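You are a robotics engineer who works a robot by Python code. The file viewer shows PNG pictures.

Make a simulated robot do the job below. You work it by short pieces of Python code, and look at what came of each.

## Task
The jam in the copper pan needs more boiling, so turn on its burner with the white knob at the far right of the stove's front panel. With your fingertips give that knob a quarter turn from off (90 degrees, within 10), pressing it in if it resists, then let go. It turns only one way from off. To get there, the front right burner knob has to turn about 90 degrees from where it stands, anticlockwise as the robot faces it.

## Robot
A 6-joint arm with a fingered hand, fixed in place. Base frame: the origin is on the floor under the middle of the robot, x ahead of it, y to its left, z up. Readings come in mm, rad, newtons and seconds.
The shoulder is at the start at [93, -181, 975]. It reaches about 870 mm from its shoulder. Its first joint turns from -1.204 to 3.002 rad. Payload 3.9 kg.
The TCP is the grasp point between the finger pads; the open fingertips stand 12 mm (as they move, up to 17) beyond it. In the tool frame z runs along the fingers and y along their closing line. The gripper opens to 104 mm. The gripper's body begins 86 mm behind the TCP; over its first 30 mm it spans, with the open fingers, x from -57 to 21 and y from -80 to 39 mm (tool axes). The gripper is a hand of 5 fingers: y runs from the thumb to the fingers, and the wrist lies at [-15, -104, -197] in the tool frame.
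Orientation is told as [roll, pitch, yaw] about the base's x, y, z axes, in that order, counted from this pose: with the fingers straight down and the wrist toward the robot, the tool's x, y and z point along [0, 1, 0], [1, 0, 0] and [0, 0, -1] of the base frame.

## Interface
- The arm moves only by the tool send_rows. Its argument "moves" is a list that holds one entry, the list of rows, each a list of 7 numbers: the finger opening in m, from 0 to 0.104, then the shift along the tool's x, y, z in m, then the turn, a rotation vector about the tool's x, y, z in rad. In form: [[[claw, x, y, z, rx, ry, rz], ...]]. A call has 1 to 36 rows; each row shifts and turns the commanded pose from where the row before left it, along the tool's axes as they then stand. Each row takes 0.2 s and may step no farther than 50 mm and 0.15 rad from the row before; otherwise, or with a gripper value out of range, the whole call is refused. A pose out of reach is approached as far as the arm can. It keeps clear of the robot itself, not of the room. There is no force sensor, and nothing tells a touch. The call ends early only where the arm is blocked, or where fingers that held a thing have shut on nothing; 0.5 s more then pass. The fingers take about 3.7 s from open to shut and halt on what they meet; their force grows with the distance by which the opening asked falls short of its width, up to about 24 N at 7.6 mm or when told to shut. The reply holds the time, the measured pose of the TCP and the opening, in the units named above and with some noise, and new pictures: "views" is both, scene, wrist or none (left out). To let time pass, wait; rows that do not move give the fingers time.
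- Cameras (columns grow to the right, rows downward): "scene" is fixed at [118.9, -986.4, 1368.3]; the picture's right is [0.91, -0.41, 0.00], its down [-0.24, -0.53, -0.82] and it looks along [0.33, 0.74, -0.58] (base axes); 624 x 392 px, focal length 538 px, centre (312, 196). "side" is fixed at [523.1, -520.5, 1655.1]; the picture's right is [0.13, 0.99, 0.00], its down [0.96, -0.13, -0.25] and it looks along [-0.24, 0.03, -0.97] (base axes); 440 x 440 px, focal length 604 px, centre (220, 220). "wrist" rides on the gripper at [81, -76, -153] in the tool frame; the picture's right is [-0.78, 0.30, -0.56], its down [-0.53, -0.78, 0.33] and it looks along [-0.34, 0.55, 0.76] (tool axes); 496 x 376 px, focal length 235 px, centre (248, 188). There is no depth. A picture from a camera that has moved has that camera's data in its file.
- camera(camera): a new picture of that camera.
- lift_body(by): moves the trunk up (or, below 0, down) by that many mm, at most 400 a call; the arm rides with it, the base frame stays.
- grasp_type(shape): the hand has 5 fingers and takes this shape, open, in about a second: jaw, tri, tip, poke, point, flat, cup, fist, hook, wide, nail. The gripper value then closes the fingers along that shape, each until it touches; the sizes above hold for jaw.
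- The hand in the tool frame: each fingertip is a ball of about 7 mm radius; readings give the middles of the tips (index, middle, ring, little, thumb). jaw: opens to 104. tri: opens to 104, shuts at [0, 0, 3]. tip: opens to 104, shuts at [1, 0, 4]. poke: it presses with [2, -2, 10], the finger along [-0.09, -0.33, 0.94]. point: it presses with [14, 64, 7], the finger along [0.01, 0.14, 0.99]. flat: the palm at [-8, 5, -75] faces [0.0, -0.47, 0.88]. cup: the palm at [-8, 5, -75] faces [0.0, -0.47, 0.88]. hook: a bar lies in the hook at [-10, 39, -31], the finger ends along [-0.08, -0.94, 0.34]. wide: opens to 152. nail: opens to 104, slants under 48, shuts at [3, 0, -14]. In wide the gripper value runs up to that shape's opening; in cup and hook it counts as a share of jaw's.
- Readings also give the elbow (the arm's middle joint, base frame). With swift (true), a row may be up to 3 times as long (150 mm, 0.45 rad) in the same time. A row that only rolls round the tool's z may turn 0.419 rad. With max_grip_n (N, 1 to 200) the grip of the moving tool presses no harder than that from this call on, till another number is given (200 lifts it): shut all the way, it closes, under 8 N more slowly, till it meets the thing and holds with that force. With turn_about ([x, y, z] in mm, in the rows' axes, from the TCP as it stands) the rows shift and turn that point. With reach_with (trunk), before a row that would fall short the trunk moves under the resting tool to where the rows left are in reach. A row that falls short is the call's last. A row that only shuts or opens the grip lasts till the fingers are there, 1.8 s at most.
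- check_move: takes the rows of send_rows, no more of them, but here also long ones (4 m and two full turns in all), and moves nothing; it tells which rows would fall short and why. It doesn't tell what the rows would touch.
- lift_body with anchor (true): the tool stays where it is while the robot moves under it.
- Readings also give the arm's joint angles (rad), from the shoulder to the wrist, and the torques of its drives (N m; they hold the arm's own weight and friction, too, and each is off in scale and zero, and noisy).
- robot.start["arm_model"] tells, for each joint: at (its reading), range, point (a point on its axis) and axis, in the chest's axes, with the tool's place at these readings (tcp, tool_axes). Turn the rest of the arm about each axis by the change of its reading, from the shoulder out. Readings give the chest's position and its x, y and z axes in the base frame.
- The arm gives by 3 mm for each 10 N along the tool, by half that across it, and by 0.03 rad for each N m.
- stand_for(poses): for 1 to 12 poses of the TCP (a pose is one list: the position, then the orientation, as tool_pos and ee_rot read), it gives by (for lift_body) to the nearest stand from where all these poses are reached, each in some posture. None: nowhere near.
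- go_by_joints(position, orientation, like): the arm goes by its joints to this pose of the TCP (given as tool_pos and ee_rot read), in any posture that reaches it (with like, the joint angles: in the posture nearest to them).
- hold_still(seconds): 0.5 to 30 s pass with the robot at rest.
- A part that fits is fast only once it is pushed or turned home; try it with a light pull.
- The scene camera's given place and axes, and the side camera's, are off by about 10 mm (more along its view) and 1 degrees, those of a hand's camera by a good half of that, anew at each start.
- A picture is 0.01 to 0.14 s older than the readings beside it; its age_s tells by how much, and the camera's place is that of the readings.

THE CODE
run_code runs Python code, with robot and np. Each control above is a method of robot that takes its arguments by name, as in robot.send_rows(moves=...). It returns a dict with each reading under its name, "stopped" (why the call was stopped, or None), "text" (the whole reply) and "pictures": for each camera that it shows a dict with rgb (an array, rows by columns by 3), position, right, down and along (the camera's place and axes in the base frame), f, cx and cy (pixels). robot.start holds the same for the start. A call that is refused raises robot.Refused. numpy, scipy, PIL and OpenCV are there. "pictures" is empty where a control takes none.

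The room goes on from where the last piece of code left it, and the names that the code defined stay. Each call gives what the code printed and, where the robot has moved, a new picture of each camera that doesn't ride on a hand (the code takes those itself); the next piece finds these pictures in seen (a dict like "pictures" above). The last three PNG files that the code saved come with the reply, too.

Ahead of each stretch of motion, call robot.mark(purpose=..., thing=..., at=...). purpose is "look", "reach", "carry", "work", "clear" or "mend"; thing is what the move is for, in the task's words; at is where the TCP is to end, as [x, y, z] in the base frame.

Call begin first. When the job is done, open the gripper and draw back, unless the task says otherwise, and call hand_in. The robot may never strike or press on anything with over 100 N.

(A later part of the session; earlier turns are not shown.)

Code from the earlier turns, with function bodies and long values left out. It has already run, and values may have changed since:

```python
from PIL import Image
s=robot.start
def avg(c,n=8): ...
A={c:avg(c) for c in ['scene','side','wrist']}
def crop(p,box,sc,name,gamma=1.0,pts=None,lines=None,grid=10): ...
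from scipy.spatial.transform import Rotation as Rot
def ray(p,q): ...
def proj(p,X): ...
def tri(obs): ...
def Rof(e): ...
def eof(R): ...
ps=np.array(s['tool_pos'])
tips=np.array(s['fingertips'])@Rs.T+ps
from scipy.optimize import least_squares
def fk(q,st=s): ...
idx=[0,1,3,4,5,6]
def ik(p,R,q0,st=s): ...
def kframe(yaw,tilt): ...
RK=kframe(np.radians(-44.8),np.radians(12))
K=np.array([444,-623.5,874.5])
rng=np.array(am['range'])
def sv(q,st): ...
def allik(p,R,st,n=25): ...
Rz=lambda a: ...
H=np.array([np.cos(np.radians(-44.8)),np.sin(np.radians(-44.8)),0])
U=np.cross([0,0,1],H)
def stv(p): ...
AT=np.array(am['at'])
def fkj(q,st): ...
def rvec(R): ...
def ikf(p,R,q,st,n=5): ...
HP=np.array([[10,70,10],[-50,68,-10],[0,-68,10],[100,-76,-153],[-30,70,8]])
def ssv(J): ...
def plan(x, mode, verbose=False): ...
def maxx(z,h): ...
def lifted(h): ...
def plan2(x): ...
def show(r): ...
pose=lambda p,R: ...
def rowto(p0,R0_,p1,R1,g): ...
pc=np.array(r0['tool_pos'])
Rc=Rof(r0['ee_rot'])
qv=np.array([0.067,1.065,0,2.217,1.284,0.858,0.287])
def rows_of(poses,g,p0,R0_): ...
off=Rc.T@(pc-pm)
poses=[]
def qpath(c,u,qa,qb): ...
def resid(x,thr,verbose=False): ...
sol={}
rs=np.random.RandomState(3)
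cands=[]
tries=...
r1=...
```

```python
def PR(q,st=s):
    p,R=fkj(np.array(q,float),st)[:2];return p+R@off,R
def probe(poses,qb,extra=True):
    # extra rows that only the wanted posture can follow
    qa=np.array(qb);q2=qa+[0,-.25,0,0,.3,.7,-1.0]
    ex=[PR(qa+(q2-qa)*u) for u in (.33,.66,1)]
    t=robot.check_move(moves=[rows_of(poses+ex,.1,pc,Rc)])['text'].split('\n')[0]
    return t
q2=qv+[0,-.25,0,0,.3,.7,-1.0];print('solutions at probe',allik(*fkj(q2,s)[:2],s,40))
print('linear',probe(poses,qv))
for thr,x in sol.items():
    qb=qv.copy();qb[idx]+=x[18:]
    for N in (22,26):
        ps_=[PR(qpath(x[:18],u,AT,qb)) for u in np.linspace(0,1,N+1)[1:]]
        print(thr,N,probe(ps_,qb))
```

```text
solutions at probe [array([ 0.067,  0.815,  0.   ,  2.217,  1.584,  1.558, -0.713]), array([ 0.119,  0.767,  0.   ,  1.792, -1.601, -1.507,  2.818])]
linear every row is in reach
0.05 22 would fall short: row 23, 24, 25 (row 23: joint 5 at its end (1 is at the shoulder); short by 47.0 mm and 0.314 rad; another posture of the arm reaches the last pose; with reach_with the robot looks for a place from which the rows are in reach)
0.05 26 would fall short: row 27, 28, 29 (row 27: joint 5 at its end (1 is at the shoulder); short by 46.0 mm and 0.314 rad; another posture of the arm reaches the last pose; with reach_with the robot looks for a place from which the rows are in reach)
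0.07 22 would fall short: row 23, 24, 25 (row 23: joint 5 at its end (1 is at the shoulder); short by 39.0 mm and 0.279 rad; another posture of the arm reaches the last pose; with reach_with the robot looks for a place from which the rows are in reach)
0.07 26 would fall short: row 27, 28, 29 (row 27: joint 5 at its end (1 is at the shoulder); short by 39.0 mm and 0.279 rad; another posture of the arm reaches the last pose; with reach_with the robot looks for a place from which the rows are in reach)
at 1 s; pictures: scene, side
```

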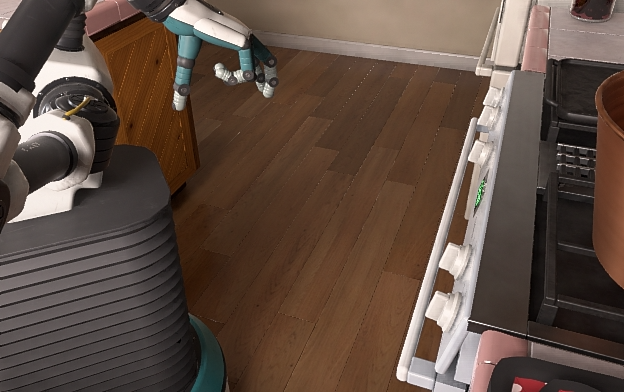

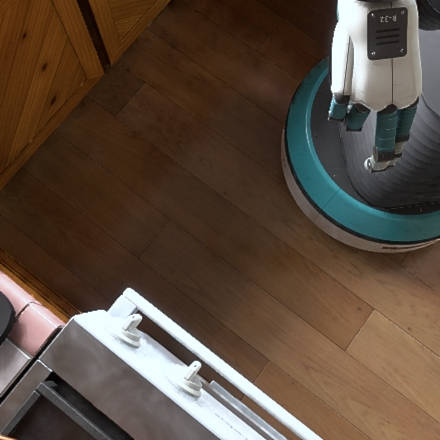

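```python
def path(dl,dp=(0,0,0),N=22,qb=qv):
    out=[]
    for u in np.linspace(0,1,N+1)[1:]:
        q=AT+(qb-AT)*u;q[1]+=dl*np.sin(np.pi*u);p,R=PR(q);out.append((p+np.array(dp)*min(1,4*u,4*(1-u)),R))
    return out
for dl in (0.1,0,-.1,-.2,-.3):
    o=[]
    for dp in [(0,0,0),(0,4,0),(0,-4,0),(4,0,0),(-4,0,0),(-8,0,0),(0,0,4),(0,0,-4)]:
        t=probe(path(dl,dp),qv);o.append('ok' if t.startswith('every') else t[18:26])
    print(dl,o)
```

```text
0.1 ['row 10, ', 'row 11, ', 'ok', 'row 10, ', 'ok', 'row 7, 8', 'row 10, ', 'ok']
0 ['ok', 'row 9, 1', 'ok', 'row 8, 9', 'row 19, ', 'row 5, 6', 'row 9, 1', 'ok']
-0.1 ['ok', 'row 8, 9', 'ok', 'row 8, 9', 'row 19, ', 'row 4, 5', 'row 8, 9', 'ok']
-0.2 ['ok', 'row 7, 8', 'ok', 'ok', 'row 18, ', 'row 3, 4', 'row 7, 8', 'row 4 (r']
-0.3 ['ok', 'row 18, ', 'ok', 'ok', 'row 18, ', 'row 3, 4', 'row 6, 7', 'row 3 (r']
at 1 s; pictures: scene, side
```

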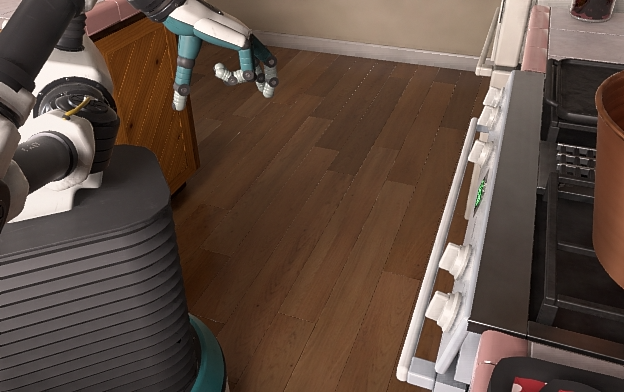

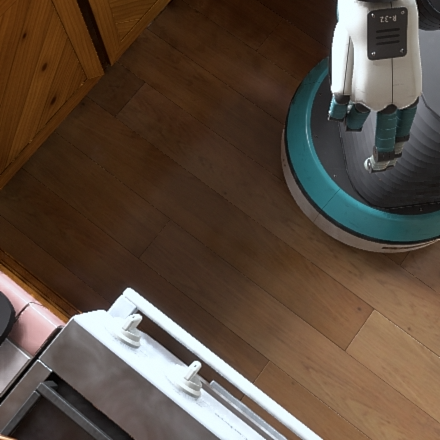

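```python
print(probe(path(-.1,(-4,0,0)),qv));print(probe(path(-.1,(4,0,0)),qv));print(probe(path(-.2,(0,0,-4)),qv))
for dl in (-.05,-.15,-.25):
    o=[]
    for dp in [(0,-2,0),(0,-6,0),(0,-10,0),(0,-16,0),(3,-6,0),(-3,-6,0),(0,-6,3),(0,-6,-3)]:
        t=probe(path(dl,dp),qv);o.append('ok' if t.startswith('every') else t[18:26])
    print(dl,o)
```

```text
would fall short: row 19, 20, 21, 22, 23, 24, 25 (row 19: the arm can't take that pose from this posture; short by 18.0 mm and 0.087 rad; another posture of the arm reaches the last pose; with reach_with the robot looks for a place from which the rows are in reach)
would fall short: row 8, 9, 10, 11 (row 8: joint 4 at its end (1 is at the shoulder); short by 22.0 mm and 0.105 rad; another posture of the arm reaches the last pose; with reach_with the robot looks for a place from which the rows are in reach)
would fall short: row 4 (row 4: the arm can't take that pose from this posture; short by 33.0 mm and 0.122 rad; another posture of the arm reaches the last pose; with reach_with the robot looks for a place from which the rows are in reach)
-0.05 ['ok', 'ok', 'row 4, 5', 'row 3, 4', 'ok', 'row 5, 6', 'ok', 'row 4, 5']
-0.15 ['ok', 'ok', 'row 3, 4', 'row 3, 4', 'ok', 'row 3, 4', 'ok', 'row 3, 4']
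-0.25 ['ok', 'row 3 (r', 'row 3, 4', 'row 3, 4', 'ok', 'row 3, 4', 'ok', 'row 3, 4']
at 1 s; pictures: scene, side
```

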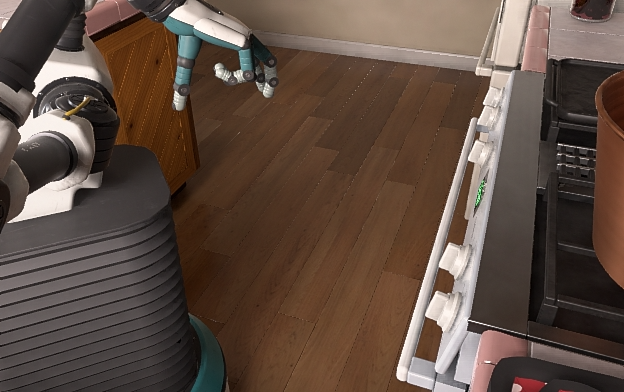

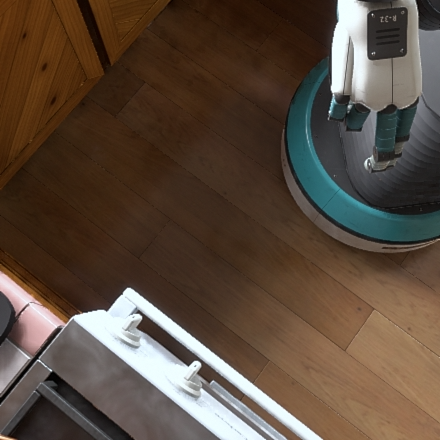

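```python
qv2=np.array([0.1,0.92,0,2.2,1.2,0.78,0.35])
p,R,pts,J=fkj(qv2,s);print(p,stv(p),ssv(J));plan(np.r_[(p-K+80*RK[:,2])/300,rvec(R@RK.T)],'anchor',True)
for dl in (0,-.1):
    o=[]
    for dp in [(1,-2,1),(0,0,0),(0,2,0),(0,-5,0),(3,-2,0),(-2,-2,0),(0,-2,3),(0,-2,-2)]:
        t=probe(path(dl,dp,22,qv2),qv2);o.append('ok' if t.startswith('every') else t[18:26])
    print(dl,o)
rows=np.array(rows_of(path(-.05,(1,-2,1),22,qv2),.1,pc,Rc));print(np.linalg.norm(rows[:,1:4],axis=1).max(),np.linalg.norm(rows[:,4:],axis=1).max())
```

```text
[ 525.067 -312.564  953.561] [-162.  278.   79.] 0.12711657789517772
rows 0.12 200 [-0.104  0.773  0.     2.029  2.327  1.606 -0.187] [ 406. -536.  899.] [-89.  35.  24.] 0.298
rows 0.25 200 [-0.133  0.643  0.     2.021  2.055  1.398 -0.157] [ 423. -504.  907.] [-99.  69.  32.] 0.32
rows 0.38 200 [-0.138  0.531  0.     1.974  1.779  1.191 -0.06 ] [ 440. -472.  915.] [-109.  104.   40.] 0.313
rows 0.5 200 [-0.115  0.437  0.     1.892  1.47   1.018  0.113] [ 457. -440.  922.] [-120.  139.   48.] 0.278
rows 0.62 200 [-0.061  0.361  0.     1.771  1.106  0.913  0.366] [ 474. -408.  930.] [-130.  174.   56.] 0.251
rows 0.75 200 [0.02  0.312 0.    1.61  0.722 0.909 0.66 ] [ 491. -377.  938.] [-141.  208.   63.] 0.261
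rows 0.88 200 [0.124 0.292 0.    1.426 0.389 0.996 0.917] [ 508. -345.  946.] [-151.  243.   71.] 0.283
rows 1.0 200 [0.249 0.288 0.    1.235 0.118 1.135 1.105] [ 525. -313.  954.] [-162.  278.   79.] 0.281
rows 1 160.0 [0.206 0.337 0.    1.463 0.192 0.987 1.063] [ 525. -313.  954.] [-162.  278.   79.] 0.303
rows 1 120.0 [0.18  0.401 0.    1.663 0.298 0.855 0.993] [ 525. -313.  954.] [-162.  278.   79.] 0.286
rows 1 80.0 [0.162 0.491 0.    1.851 0.47  0.741 0.869] [ 525. -313.  954.] [-162.  278.   79.] 0.224
rows 1 40.0 [0.14  0.643 0.    2.037 0.772 0.679 0.642] [ 525. -313.  954.] [-162.  278.   79.] 0.148
rows 1 0.0 [0.1  0.92 0.   2.2  1.2  0.78 0.35] [ 525. -313.  954.] [-162.  278.   79.] 0.127
joints 0.12 [ 1.283  1.921  0.     2.34   2.115 -1.304  0.633] [ 369. -298. 1070.] [-283.  178.  196.] 49.0 [ 0.142  0.15  -0.978]
joints 0.25 [ 1.114  1.778  0.     2.32   1.984 -1.006  0.592] [ 440. -259. 1069.] [-260.  255.  195.] 93.0 [ 0.255  0.345 -0.903]
joints 0.38 [ 0.945  1.635  0.     2.3    1.854 -0.708  0.552] [ 495. -229. 1067.] [-242.  316.  193.] 127.0 [ 0.343  0.545 -0.765]
joints 0.5 [ 0.776  1.492  0.     2.28   1.723 -0.411  0.511] [ 535. -213. 1062.] [-224.  355.  187.] 144.0 [ 0.418  0.71  -0.567]
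joints 0.62 [ 0.607  1.349  0.     2.26   1.592 -0.113  0.471] [ 561. -216. 1050.] [-204.  371.  176.] 141.0 [ 0.494  0.806 -0.325]
joints 0.75 [0.438 1.206 0.    2.24  1.462 0.185 0.431] [ 570. -238. 1029.] [-183.  363.  154.] 114.0 [ 0.578  0.813 -0.069]
joints 0.88 [0.269 1.063 0.    2.22  1.331 0.482 0.39 ] [ 559. -272.  996.] [-166.  330.  122.] 66.0 [0.662 0.729 0.171]
joints 1.0 [0.1  0.92 0.   2.2  1.2  0.78 0.35] [ 525. -313.  954.] [-162.  278.   79.] 0.0 [0.734 0.568 0.373]
753.3605292660977 3.9246410390454196 12.5439991779988
0 ['row 9 (r', 'row 9 (r', 'row 8, 9', 'ok', 'row 8, 9', 'ok', 'row 9 (r', 'ok']
-0.1 ['ok', 'ok', 'row 8, 9', 'ok', 'ok', 'ok', 'row 8, 9', 'ok']
0.037032619052380936 0.10892441423810612
at 1 s; pictures: scene, side
```

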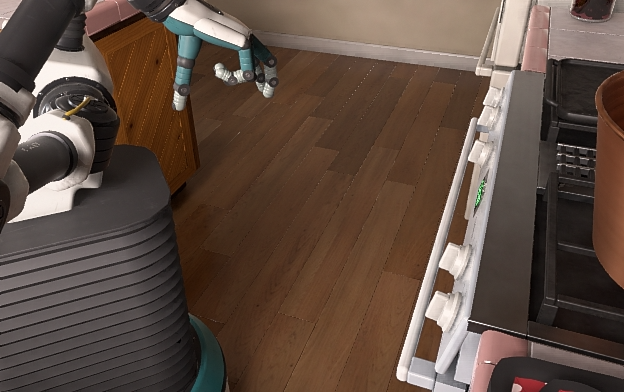

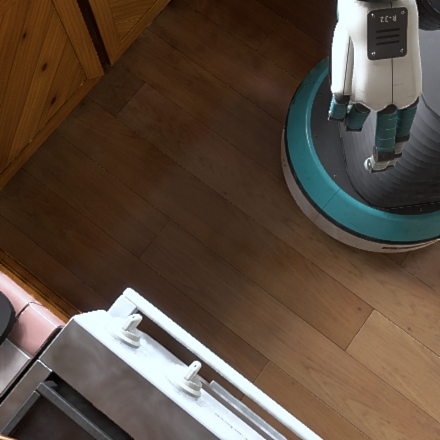

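```python
pp=path(-.12,(0,-3,0),22,qv2);t=probe(pp,qv2);print(t)
assert t.startswith('every')
robot.mark(purpose='reach',thing='front right burner knob',at=[float(v) for v in K])
r1=robot.send_rows(moves=[rows_of(pp,.046,pc,Rc)]);show(r1);print(pp[-1][0])
B={c:avg(c,3) for c in ['scene','side','wrist']};crop(B['wrist'],(0,0,496,376),2,'a.png',grid=50)
if r1['stopped'] is None and np.abs(np.array(r1['joint angles'])-qv2).max()<.4:
    r2=robot.lift_body(by=190,anchor=True);show(r2)
```

```text
every row is in reach
  stopped None
  t 6.4
  tool_pos [532.0, -312.3, 954.2]
  ee_rot [2.253, -0.942, -1.489]
  opening 45.7
  fingertips [[7.6, 29.6, 3.5], [-8.6, 29.7, 4.0], [-24.8, -7.5, -54.7], [-35.8, -7.8, -60.5], [0.0, -30.9, 2.8]]
  joint angles [0.14, 0.873, 0.0, 2.196, 1.175, 0.721, 0.353]
  joint torques [6.85, 10.35, 0.06, 4.77, -0.94, 0.52, -0.07]
  chest position [56.6, -2.6, 986.9]
  chest axes [[0.9478, 0.0011, -0.3189], [0.0, 1.0, 0.0034], [0.3189, -0.0033, 0.9478]]
[ 530.535 -314.451  951.549]
  stopped None
  t 9.9
  tool_pos [530.8, -311.5, 953.4]
  ee_rot [2.253, -0.942, -1.489]
  opening 45.7
  fingertips [[7.6, 29.6, 3.5], [-8.6, 29.7, 4.0], [-24.8, -7.5, -54.7], [-35.8, -7.8, -60.5], [0.0, -30.9, 2.8]]
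  joint angles [0.23, 0.269, 0.0, 1.168, 0.087, 1.154, 1.112]
  joint torques [10.02, 6.19, 0.04, 6.58, -0.6, 0.59, -0.04]
  chest position [-9.9, -3.2, 1188.7]
  chest axes [[0.9974, 0.0002, -0.0727], [0.0, 1.0, 0.0028], [0.0727, -0.0028, 0.9974]]
at 10 s; pictures: scene, side, a.png
```

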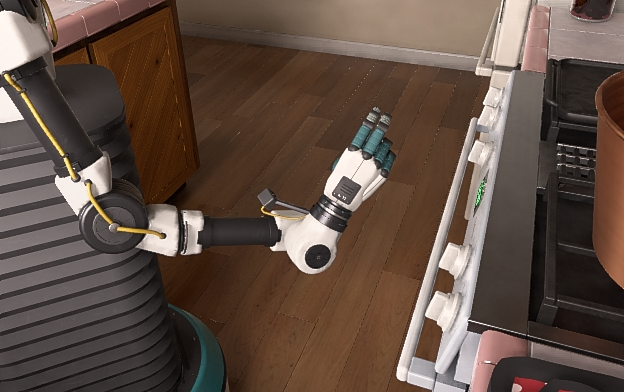

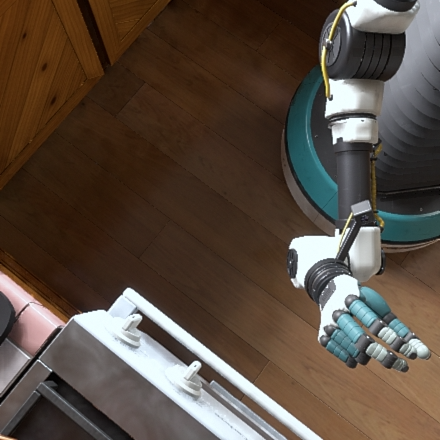

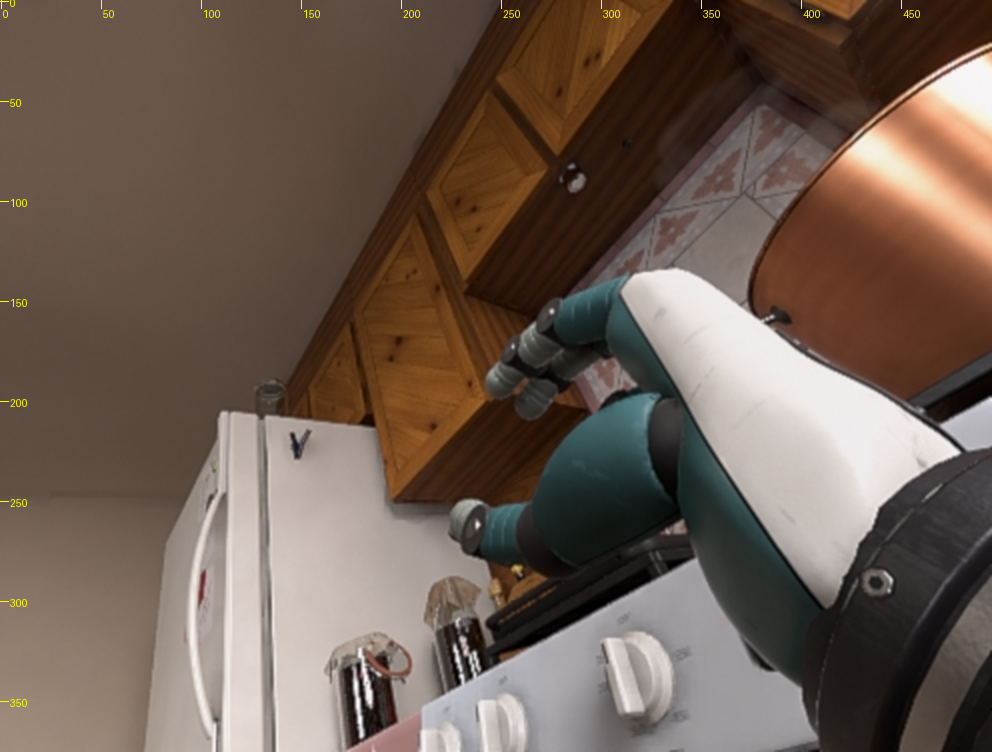

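```python
C={c:avg(c,4) for c in ['scene','side','wrist']}
pc=np.array(r2['tool_pos']);Rc=Rof(r2['ee_rot'])
pre=K-55*RK[:,2]
ctrl=K-150*RK[:,2]+40*U
pp=[];N=16;rv=Rot.from_matrix(Rc.T@RK).as_rotvec();q=np.array(r2['joint angles'])
for t in np.linspace(0,1,N+1)[1:]:
    u=t+.25*t*(1-t)
    p=(1-u)**2*pc+2*u*(1-u)*ctrl+u*u*pre;R=Rc@Rot.from_rotvec(rv*u).as_matrix();pp.append((p,R))
    q,e,J=ikf(p-R@off,R,q,r2,20);print(stv(p),((HP@R.T+p-K)@H).max().round(),q,round(ssv(J),2))
rows=rows_of(pp,.046,pc,Rc);a=np.array(rows);print(np.linalg.norm(a[:,1:4],axis=1).max(),np.linalg.norm(a[:,4:],axis=1).max())
t=robot.check_move(moves=[rows+[[.046,0,0,.065,0,0,0],[.046,0,0,0,0,0,-1.95],[.046,0,0,-.12,0,0,0]]])['text'];print(t)
assert t.startswith('every')
r3=robot.send_rows(moves=[rows]);show(r3);print(pre,eof(RK))
D={c:avg(c,8) for c in ['scene','side','wrist']};crop(D['wrist'],(0,0,496,376),2,'a.png',grid=50)
```

```text
[-156.  246.   72.] -83.0 [0.095 0.297 0.    1.341 0.28  1.063 1.007] 0.28
[-153.  213.   65.] -83.0 [-0.007  0.324  0.     1.474  0.478  1.002  0.878] 0.28
[-149.  183.   59.] -82.0 [-0.092  0.355  0.     1.59   0.689  0.967  0.733] 0.27
[-144.  156.   53.] -82.0 [-0.162  0.394  0.     1.691  0.907  0.961  0.583] 0.26
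[-139.  132.   48.] -81.0 [-0.218  0.44   0.     1.775  1.121  0.986  0.439] 0.26
[-133.  110.   43.] -78.0 [-0.259  0.489  0.     1.843  1.322  1.034  0.312] 0.27
[-126.   91.   38.] -76.0 [-0.285  0.541  0.     1.896  1.506  1.1    0.207] 0.29
[-120.   74.   34.] -73.0 [-0.299  0.594  0.     1.937  1.673  1.177  0.121] 0.3
[-112.   59.   30.] -71.0 [-0.299  0.645  0.     1.966  1.825  1.258  0.053] 0.31
[-104.   46.   27.] -69.0 [-0.288  0.694  0.     1.984  1.965  1.339 -0.001] 0.31
[-96.  34.  24.] -66.0 [-0.266  0.739  0.     1.991  2.096  1.416 -0.044] 0.31
[-88.  25.  21.] -63.0 [-0.235  0.779  0.     1.988  2.216  1.486 -0.08 ] 0.31
[-80.  16.  18.] -58.0 [-0.194  0.811  0.     1.975  2.327  1.548 -0.111] 0.3
[-71.  10.  16.] -53.0 [-0.146  0.836  0.     1.952  2.426  1.602 -0.142] 0.3
[-63.   4.  13.] -47.0 [-0.092  0.851  0.     1.92   2.513  1.647 -0.173] 0.3
[-54.  -0.  11.] -42.0 [-0.033  0.859  0.     1.88   2.587  1.686 -0.208] 0.3
0.036996091599856375 0.13353535700304922
every row is in reach
fingertips at the last pose, as now bent (base frame): [[387.0, -540.0, 920.0], [376.0, -552.0, 926.0], [311.0, -528.0, 911.0], [300.0, -531.0, 915.0], [357.0, -553.0, 868.0]]
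  stopped None
  t 13.6
  tool_pos [406.6, -585.5, 886.7]
  ee_rot [1.363, 0.007, -2.359]
  opening 45.7
  fingertips [[7.6, 29.6, 3.5], [-8.6, 29.7, 4.0], [-24.8, -7.5, -54.7], [-35.8, -7.8, -60.5], [0.0, -30.9, 2.8]]
  joint angles [-0.031, 0.841, 0.0, 1.881, 2.567, 1.688, -0.206]
  joint torques [6.88, 11.34, 0.03, 4.55, -1.06, 0.02, -0.1]
  chest position [-10.2, -5.1, 1189.2]
  chest axes [[0.9974, 0.0002, -0.0724], [0.0, 1.0, 0.0038], [0.0724, -0.0038, 0.9974]]
[ 405.826 -585.592  885.935] [ 1.361  0.    -2.353]
at 14 s; pictures: scene, side, a.png
```

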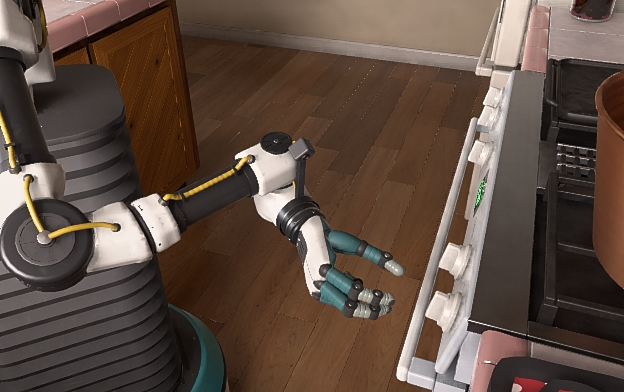

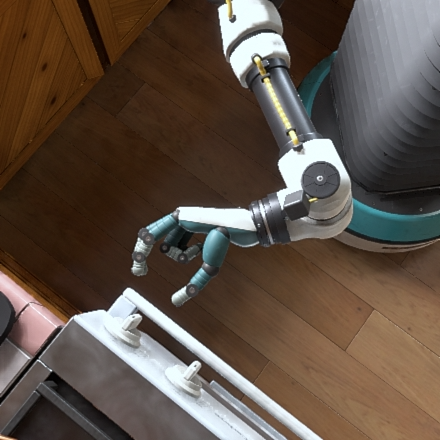

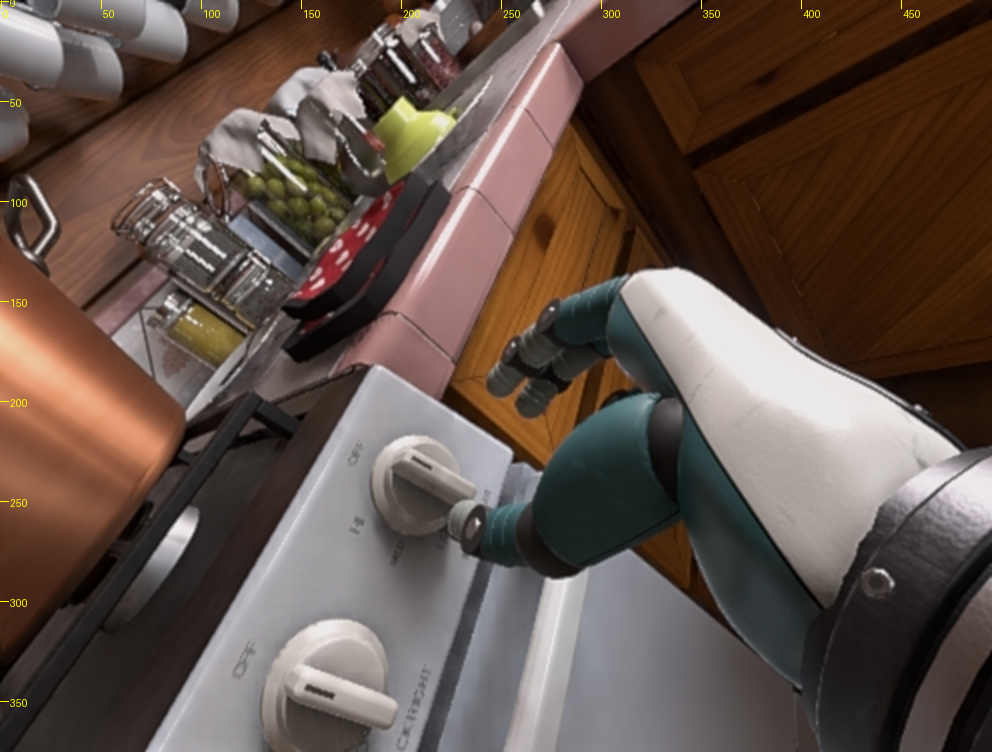

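```python
p3=np.array(r3['tool_pos']);R3=Rof(r3['ee_rot']);tips3=(np.array(r3['fingertips'])@R3.T+p3)[[0,1,4]]
crop(D['scene'],(350,235,480,345),8,'a.png',1.2,pts=proj(D['scene'],tips3))
crop(D['side'],(100,235,220,355),8,'b.png',1.3,pts=proj(D['side'],tips3))
crop(D['wrist'],(160,160,290,300),7,'c.png',1.0,pts=proj(D['wrist'],tips3))
```

```text
at 14 s; pictures: a.png, b.png, c.png
```

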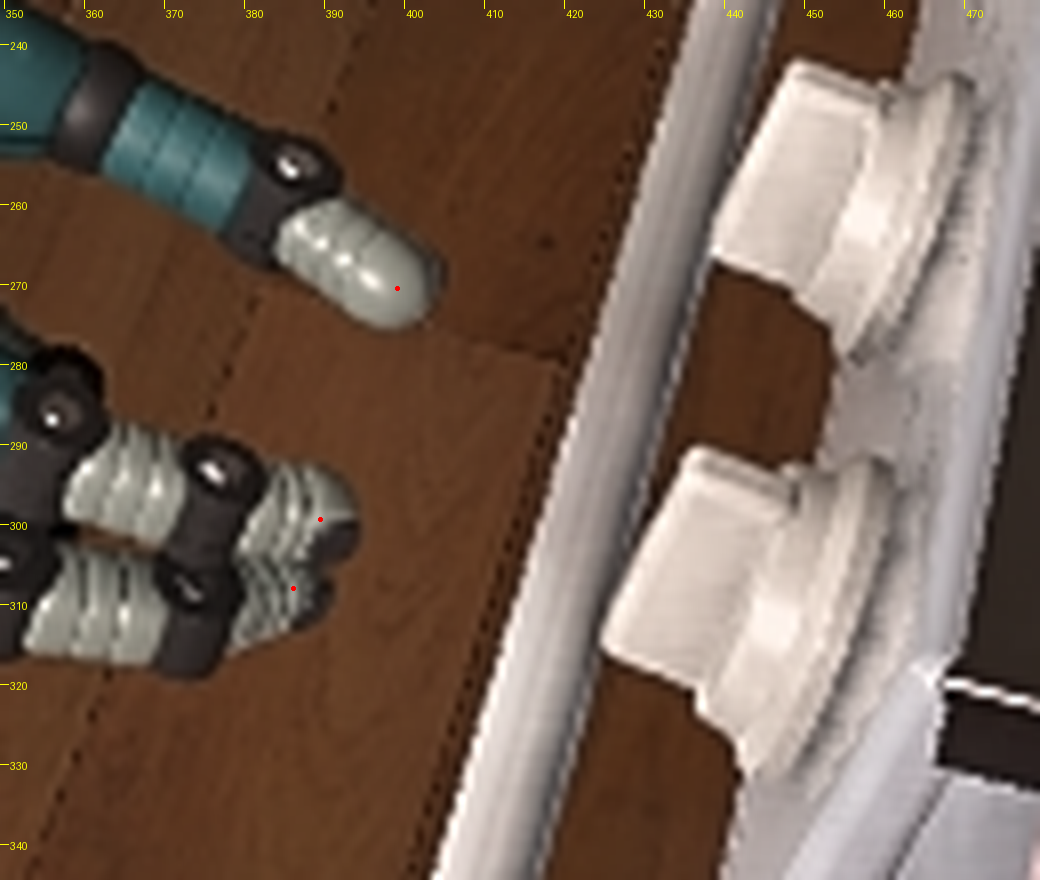

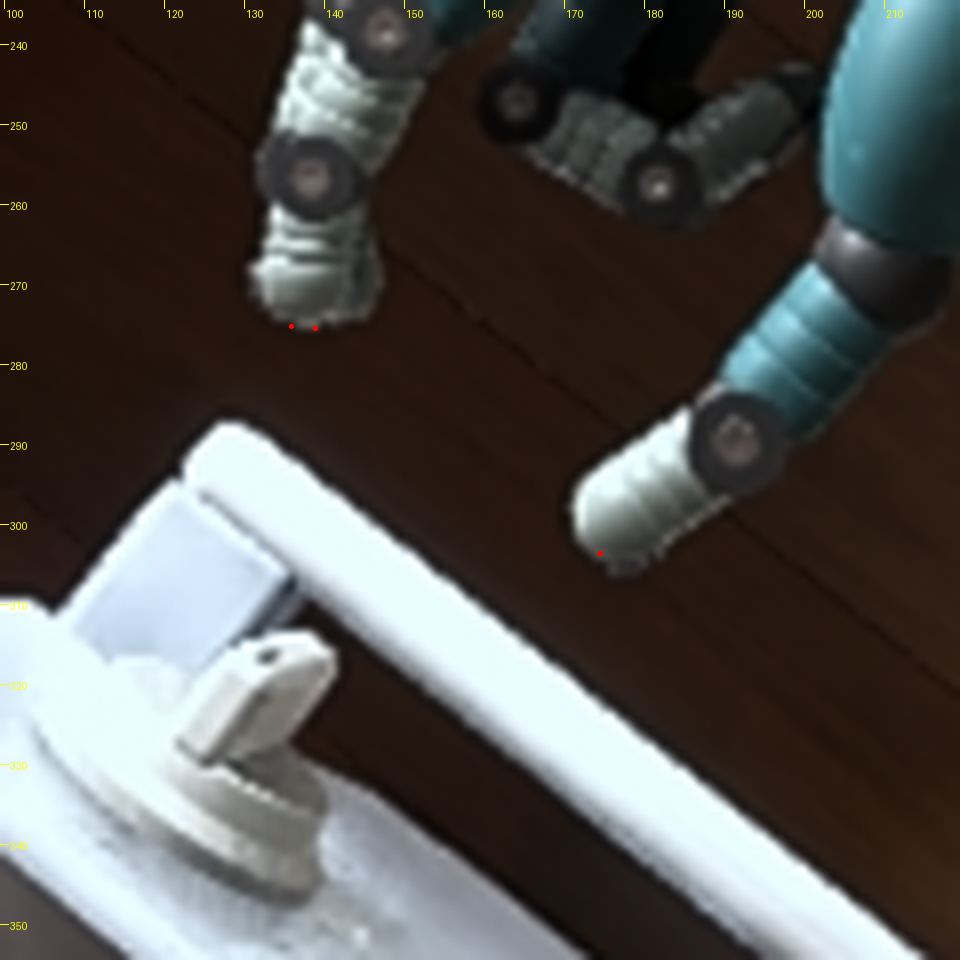

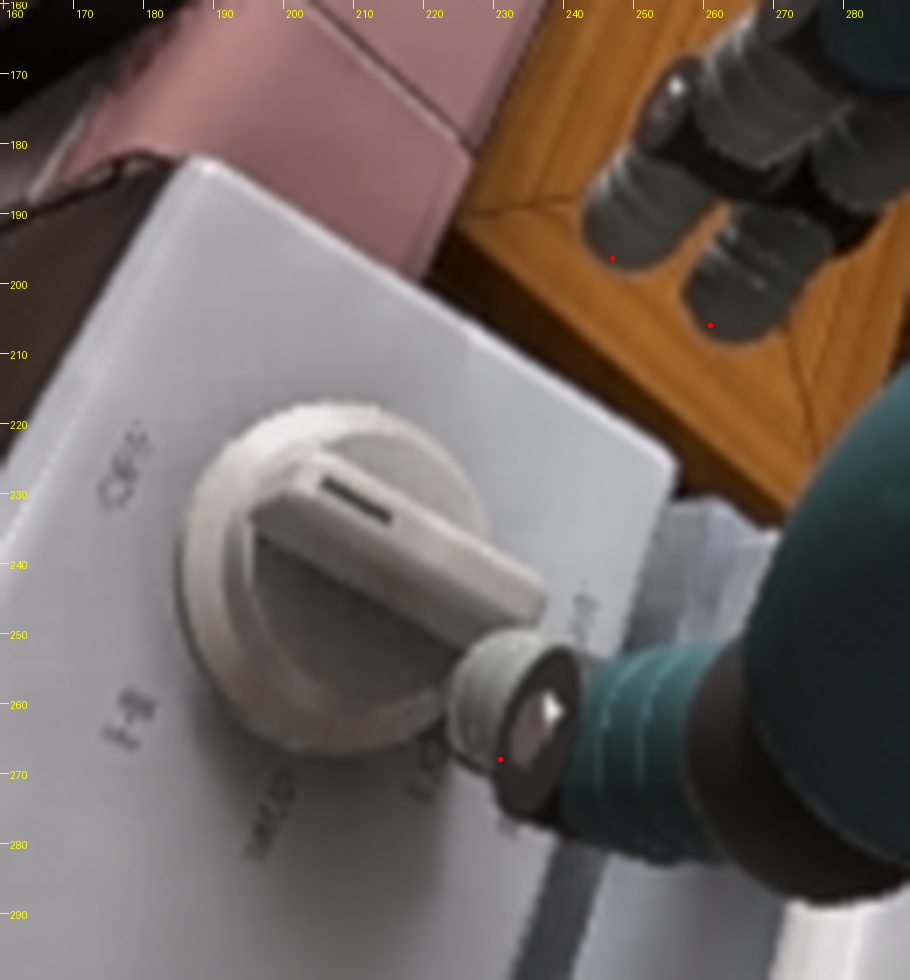

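```python
crop(D['wrist'],(175,205,255,280),12,'a.png',1.0,grid=5)
crop(D['wrist'],(110,296,220,376),9,'b.png',1.0,grid=5)
p2=np.array(r2['tool_pos']);R2=Rof(r2['ee_rot']);tips2=(np.array(r2['fingertips'])@R2.T+p2)[[0,1,4]]
crop(C['scene'],(355,100,405,140),10,'t1.png',1,pts=proj(C['scene'],tips2))
crop(C['side'],(385,330,435,380),10,'t2.png',1,pts=proj(C['side'],tips2))
crop(B['wrist'],(225,300,350,376),8,'t3.png',1)
im=Image.new('RGB',(1000,1110));im.paste(Image.open('t1.png'),(0,0));im.paste(Image.open('t2.png'),(500,0));im.paste(Image.open('t3.png'),(0,500))
import os
for f in ('t1.png','t2.png','t3.png'):os.remove(f)
im.save('c.png')
```

```text
at 14 s; pictures: a.png, b.png, c.png
```

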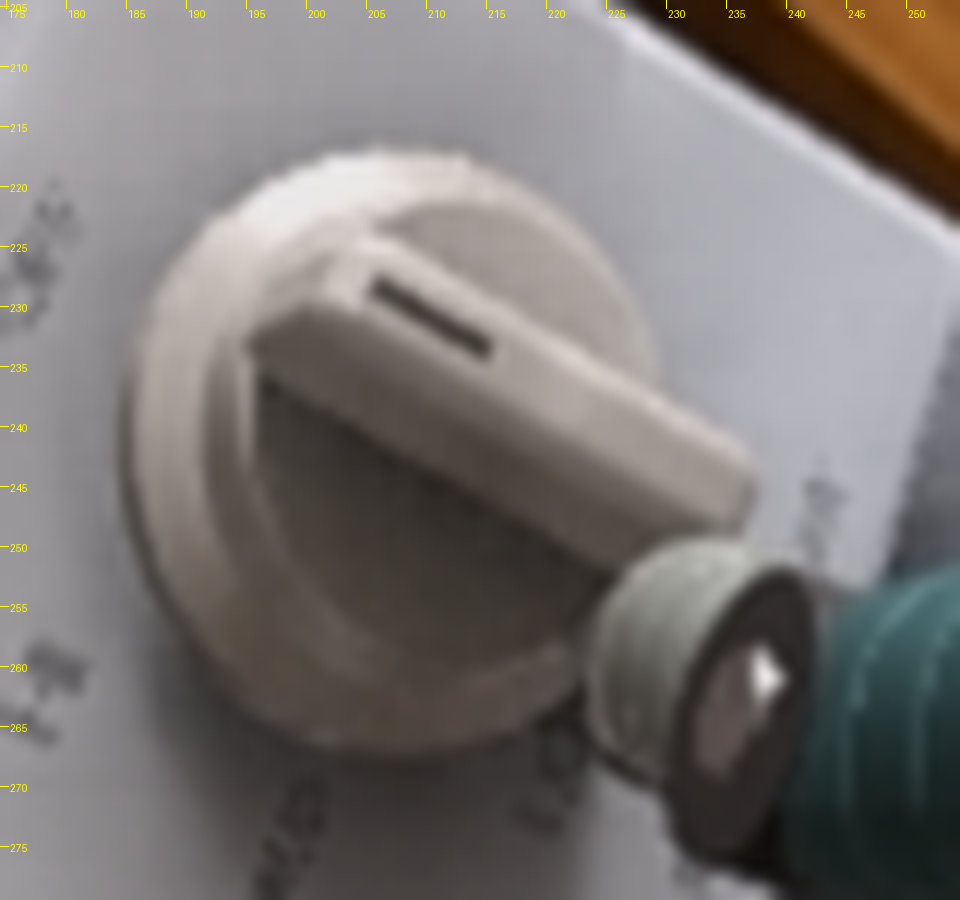

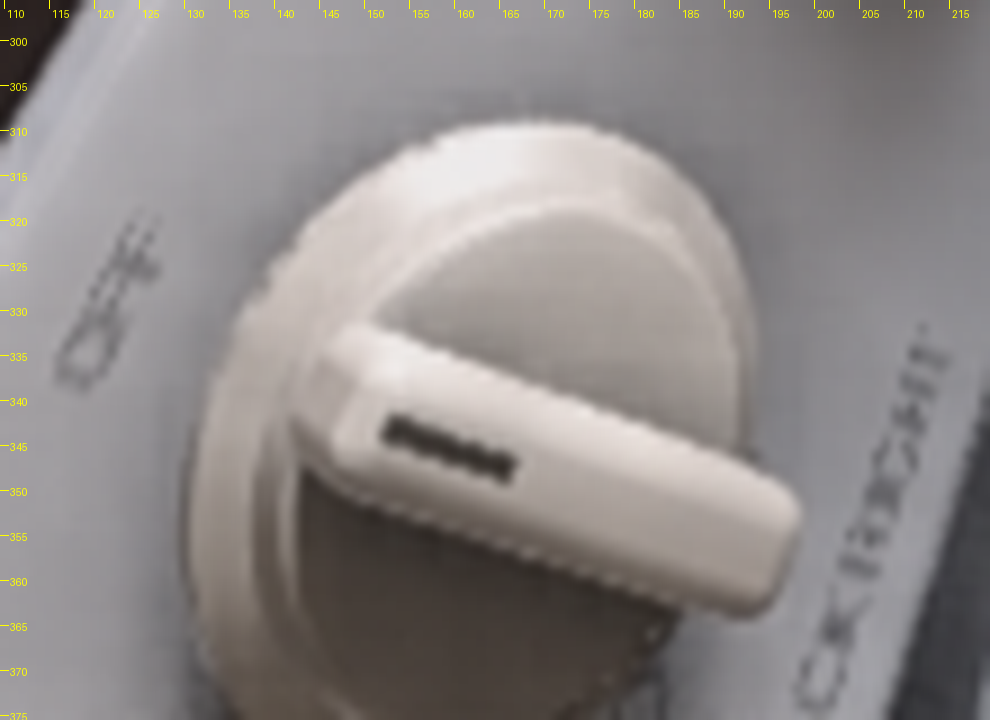

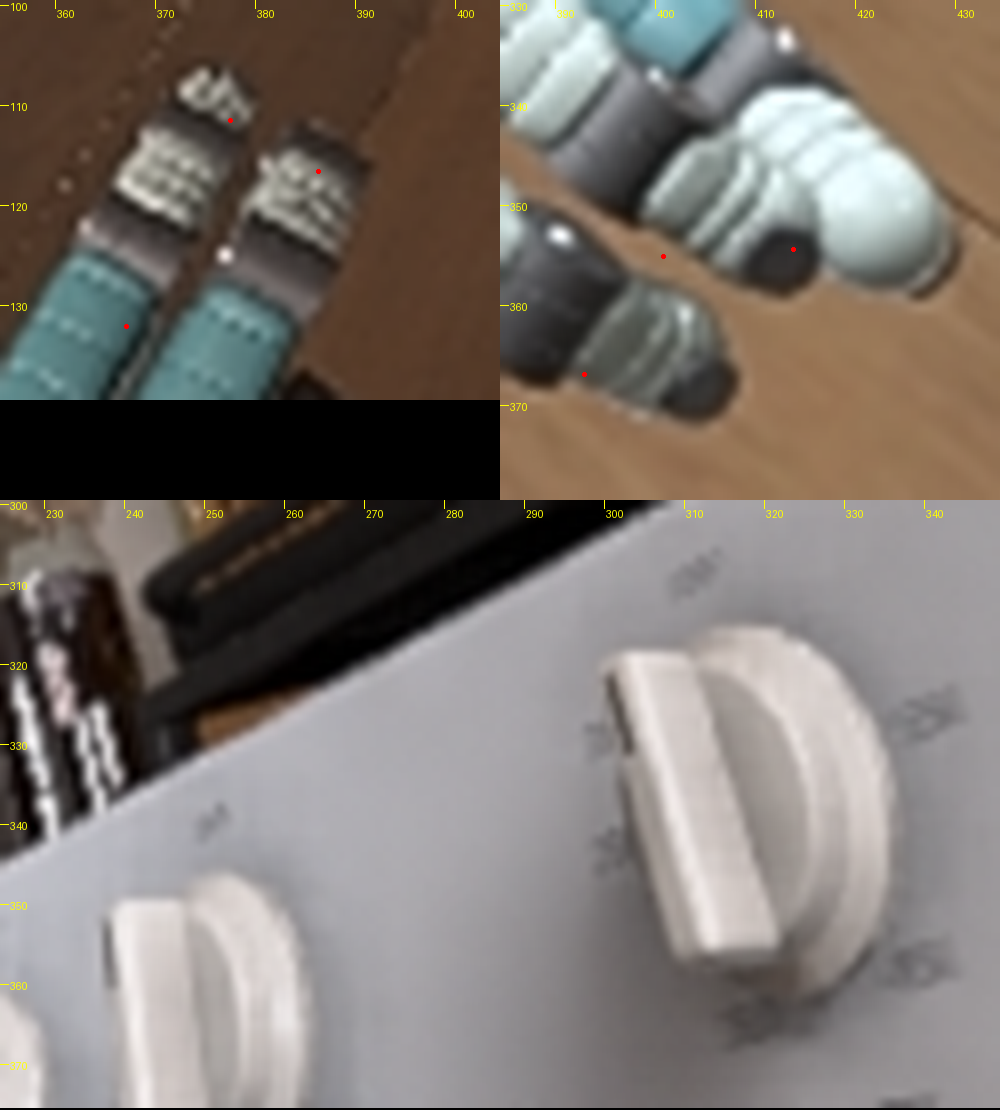

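```python
def cor(p,kind,x):
    d=x[{'scene':slice(0,6),'side':slice(6,12),'wrist':slice(12,18)}[kind]]
    M=np.c_[p['right'],p['down'],p['along']];M2=M@Rot.from_rotvec(d[3:]/1000).as_matrix()
    o=dict(p);o['position']=np.array(p['position'])+M@d[:3];o['right'],o['down'],o['along']=M2.T;return o
names=['d2','d3','d4','d5','Lh','hb','r1','r2','z2','m1','m2']
def unpack(x):
    g=dict(zip(names,x[23:]));g['O']=x[18:21];g['R']=kframe(np.radians(x[21]),np.radians(x[22]));g['d1']=0;return g
def kp(g,k,f):
    l={'mt':(g['m1'],0,0),'mb':(g['m2'],0,0),'mc':((g['m1']+g['m2'])/2,0,0),'to':(g['Lh'],0,1),'bo':(-g['Lh'],0,1),'ti':(g['Lh'],0,g['hb'])}[f] if isinstance(f,str) else f
    return g['O']+(np.array(l,float)-[0,g['d%d'%k],0])@g['R'].T
known=[(D,'scene',tips3[2],(398.2,270),.5),(D,'scene',tips3[0],(388.4,298.5),.6),(D,'side',tips3[2],(176.7,299.3),.5),(D,'side',tips3[0],(137.5,269.8),.8),(D,'side',tips3[1],(141.5,269.8),.8),
(D,'wrist',tips3[0],(250.3,190.6),1),(D,'wrist',tips3[1],(265.2,200.8),1),(D,'wrist',tips3[2],(234,260.5),1.2),
(A,'scene',tips[4],(178.7,104.6),1),(A,'scene',tips[2],(272.6,94.3),1),
(C,'side',tips2[2],(422.7,352),1.2),(C,'side',tips2[0],(410,352.8),1.2),(C,'side',tips2[1],(401.5,365),1.2)]
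feat=[(D,'wrist',1,'mt',(205.6,228.3),.4),(D,'wrist',1,'mb',(215.3,233.9),.4),(D,'wrist',1,'to',(202.3,226.6),1),(D,'wrist',1,'bo',(236.8,246),.8),
(D,'wrist',2,'mt',(152.3,343),.5),(D,'wrist',2,'mb',(166.7,347.8),.5),(D,'wrist',2,'to',(147.5,341.3),1.2),(D,'wrist',2,'bo',(197.5,358),1),
(D,'scene',1,'to',(436.2,291),.7),(D,'scene',1,'bo',(424.6,314.2),.7),(D,'scene',1,'ti',(448.7,296),.7),(D,'scene',2,'to',(448.8,242.6),.7),(D,'scene',2,'bo',(438,264.5),.7),(D,'scene',2,'ti',(460,247),.7),
(D,'side',1,'mc',(132.9,316.4),.4),(D,'side',1,'ti',(123.2,329),.6),(D,'side',2,'mc',(194.6,365.4),.4),(D,'side',2,'ti',(185.6,378.5),.6),(D,'side',1,'bo',(138.8,314.6),.8),(D,'side',2,'bo',(198,361.7),.8),
(B,'wrist',3,'mt',(300.6,321),1.5),(B,'wrist',3,'mb',(303,331),1.5),(B,'wrist',3,'bo',(309.5,356.5),1.5),(B,'wrist',4,'mt',(237.8,351.5),1.5),(B,'wrist',4,'mb',(238.4,360),1.5),
(A,'wrist',3,'bo',(254.8,93.3),1.2),(A,'wrist',4,'bo',(235.5,42.7),1.2),(A,'wrist',5,'bo',(224.5,12.8),1.2),
(D,'scene',3,'to',(476.3,139.8),.8),(D,'scene',3,'bo',(467.7,159),.8),(D,'scene',4,'to',(484.8,105.3),1),(D,'scene',5,'to',(490.3,85.8),1),(D,'scene',5,'bo',(482.7,103),1)]
circ=[(1,'hub',[(213,221.2),(220,223),(226,229.5),(195.6,243),(197.5,250),(203,257),(211,260.3),(219,258.5)]),
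(1,'sk',[(206,216.8),(195,221),(187,231),(185.3,241),(187.3,252),(193,261.5),(202,267),(210,267.3),(218,264.8)]),
(2,'hub',[(156,325.5),(164,320.3),(172,318.7),(181,321.5),(188,329),(191.3,339),(142.4,355),(143,364),(146,371.5)]),
(2,'sk',[(168,308.8),(156,311.8),(144,320),(136,330),(131.5,343),(130.3,357),(132.5,370),(180,311.2),(189,319)])]
def ba(x):
    g=unpack(x);out=list(x[:18]/np.array([8,8,15,12,12,12]*2+[5,5,6,8,8,8]))
    for S,c,X,q,sd in known: out+=list((proj(cor(S[c],c,x),X)-q)/sd)
    for S,c,k,f,q,sd in feat: out+=list((proj(cor(S[c],c,x),kp(g,k,f))-q)/sd)
    cw=cor(D['wrist'],'wrist',x)
    for k,t,qs in circ:
        c0=kp(g,k,(0,0,g['hb'] if t=='hub' else g['z2']));n=g['R'][:,2]
        for q in qs:
            o,d=ray(cw,q);X=o+d*((c0-o)@n)/(d@n);out.append((np.linalg.norm(X-c0)-g['r1' if t=='hub' else 'r2'])/.6)
    return np.array(out)
x0=np.r_[np.zeros(18),440,-620,875,-44.8,12,98,390,540,630,20,16,19,26,25,17,6]
r=least_squares(ba,x0,loss='soft_l1');X=r.x;g=unpack(X);sd=np.sqrt(np.diag(np.linalg.inv(r.jac.T@r.jac)))
print(r.cost,len(r.fun));print(X[:18]);print(g);print(sd[18:]);print(r.fun[18:].round(1))
print('in tool',R3.T@(g['O']-p3),np.degrees(rvec(R3.T@g['R'])))
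def wire(g,k,ang=0,dz=0,th=4.3):
    t=np.linspace(0,2*np.pi,40);M=Rz(ang)
    L=[np.c_[r_*np.cos(t),r_*np.sin(t),z_+0*t] for r_,z_ in((g['r1'],g['hb']),(g['r2'],g['z2']))]
    rect=np.array([[1,1],[1,-1],[-1,-1],[-1,1],[1,1]])*[g['Lh'],th]
    L+=[np.c_[rect,np.zeros(5)+z_] for z_ in(0,g['hb'])]+[np.array([[*c,0],[*c,g['hb']]]) for c in rect[:4]]+[np.array([[g['m1'],0,0],[g['m2'],0,0]])]
    return [kp(g,k,l@M.T+[0,0,dz]) for l in L]
for c,box,sc,n in(('scene',(380,235,480,345),8,'a.png'),('side',(100,260,220,410),7,'b.png'),('wrist',(120,180,280,376),5,'c.png')):
    cc=cor(D[c],c,X);crop(cc,box,sc,n,1.2,pts=proj(cc,tips3),lines=[proj(cc,l) for k in(1,2) for l in wire(g,k)])
```

```text
20.447225235708657 145
[  6.915   6.594   2.199   8.973  -6.421   7.585  -3.86    2.475  19.049  -7.574  -0.939  -4.049  -3.123   3.374  -6.449  -1.821  -0.91  -20.252]
{'d2': np.float64(96.38552853607281), 'd3': np.float64(399.44656086736427), 'd4': np.float64(549.9046738776107), 'd5': np.float64(647.9240612826244), 'Lh': np.float64(21.373879392725136), 'hb': np.float64(16.876387554915226), 'r1': np.float64(19.82324256571056), 'r2': np.float64(26.62776547558645), 'z2': np.float64(26.676810525617956), 'm1': np.float64(18.323345532206282), 'm2': np.float64(6.691002562479663), 'O': array([ 443.164, -619.73 ,  873.629]), 'R': array([[ 0.147, -0.704,  0.695],
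       [-0.146, -0.71 , -0.689],
       [ 0.978,  0.   , -0.207]]), 'd1': 0}
[0.449 0.518 0.757 0.246 0.768 0.507 2.302 3.85  5.059 0.382 0.497 0.21  0.23  1.066 0.499 0.463]
[ 0.1 -0.   0.1  0.5  0.3 -0.7 -0.2 -0.1 -1.4  0.3  0.4  1.4 -1.3  0.9  0.4 -0.5  0.3 -0.2  0.1 -0.3 -0.3  0.  -0.2  0.  -0.  -0.  -0.5 -0.1  0.   0.3  0.
  0.3  0.6  1.5  0.4 -0.2 -0.3  0.1  0.7  0.   0.   0.6 -0.4  0.1  0.2 -1.3 -0.2  0.4 -0.1  0.2  0.3 -0.   0.2  0.3  0.2  0.4 -0.6 -1.1  0.4  0.6 -0.8 -0.6
  1.   0.5  0.9  0.2  0.2  0.4  0.4  0.2  1.1  0.4  0.2  0.1  0.3  0.  -0.6 -0.6 -0.1  0.1 -0.4 -0.3 -0.3 -0.4 -0.5 -0.2  0.4 -0.5 -0.1  0.2 -0.2  0.4 -0.1
  0.7 -0.4 -0.4  0.3  1.   1.1 -0.   0.2 -0.3 -0.  -0.7 -0.5  0.5  0.8 -0.1 -0.4 -0.7 -0.2 -0.1 -0.7 -0.5  0.6 -1.1 -0.   1.1  0.   0.3  0.8  1.  -0.5 -1.1
 -0.2 -0.1  0.1]
in tool [-2.475 -1.699 51.677] [ 0.305 -0.06  -0.474]
at 14 s; pictures: a.png, b.png, c.png
```

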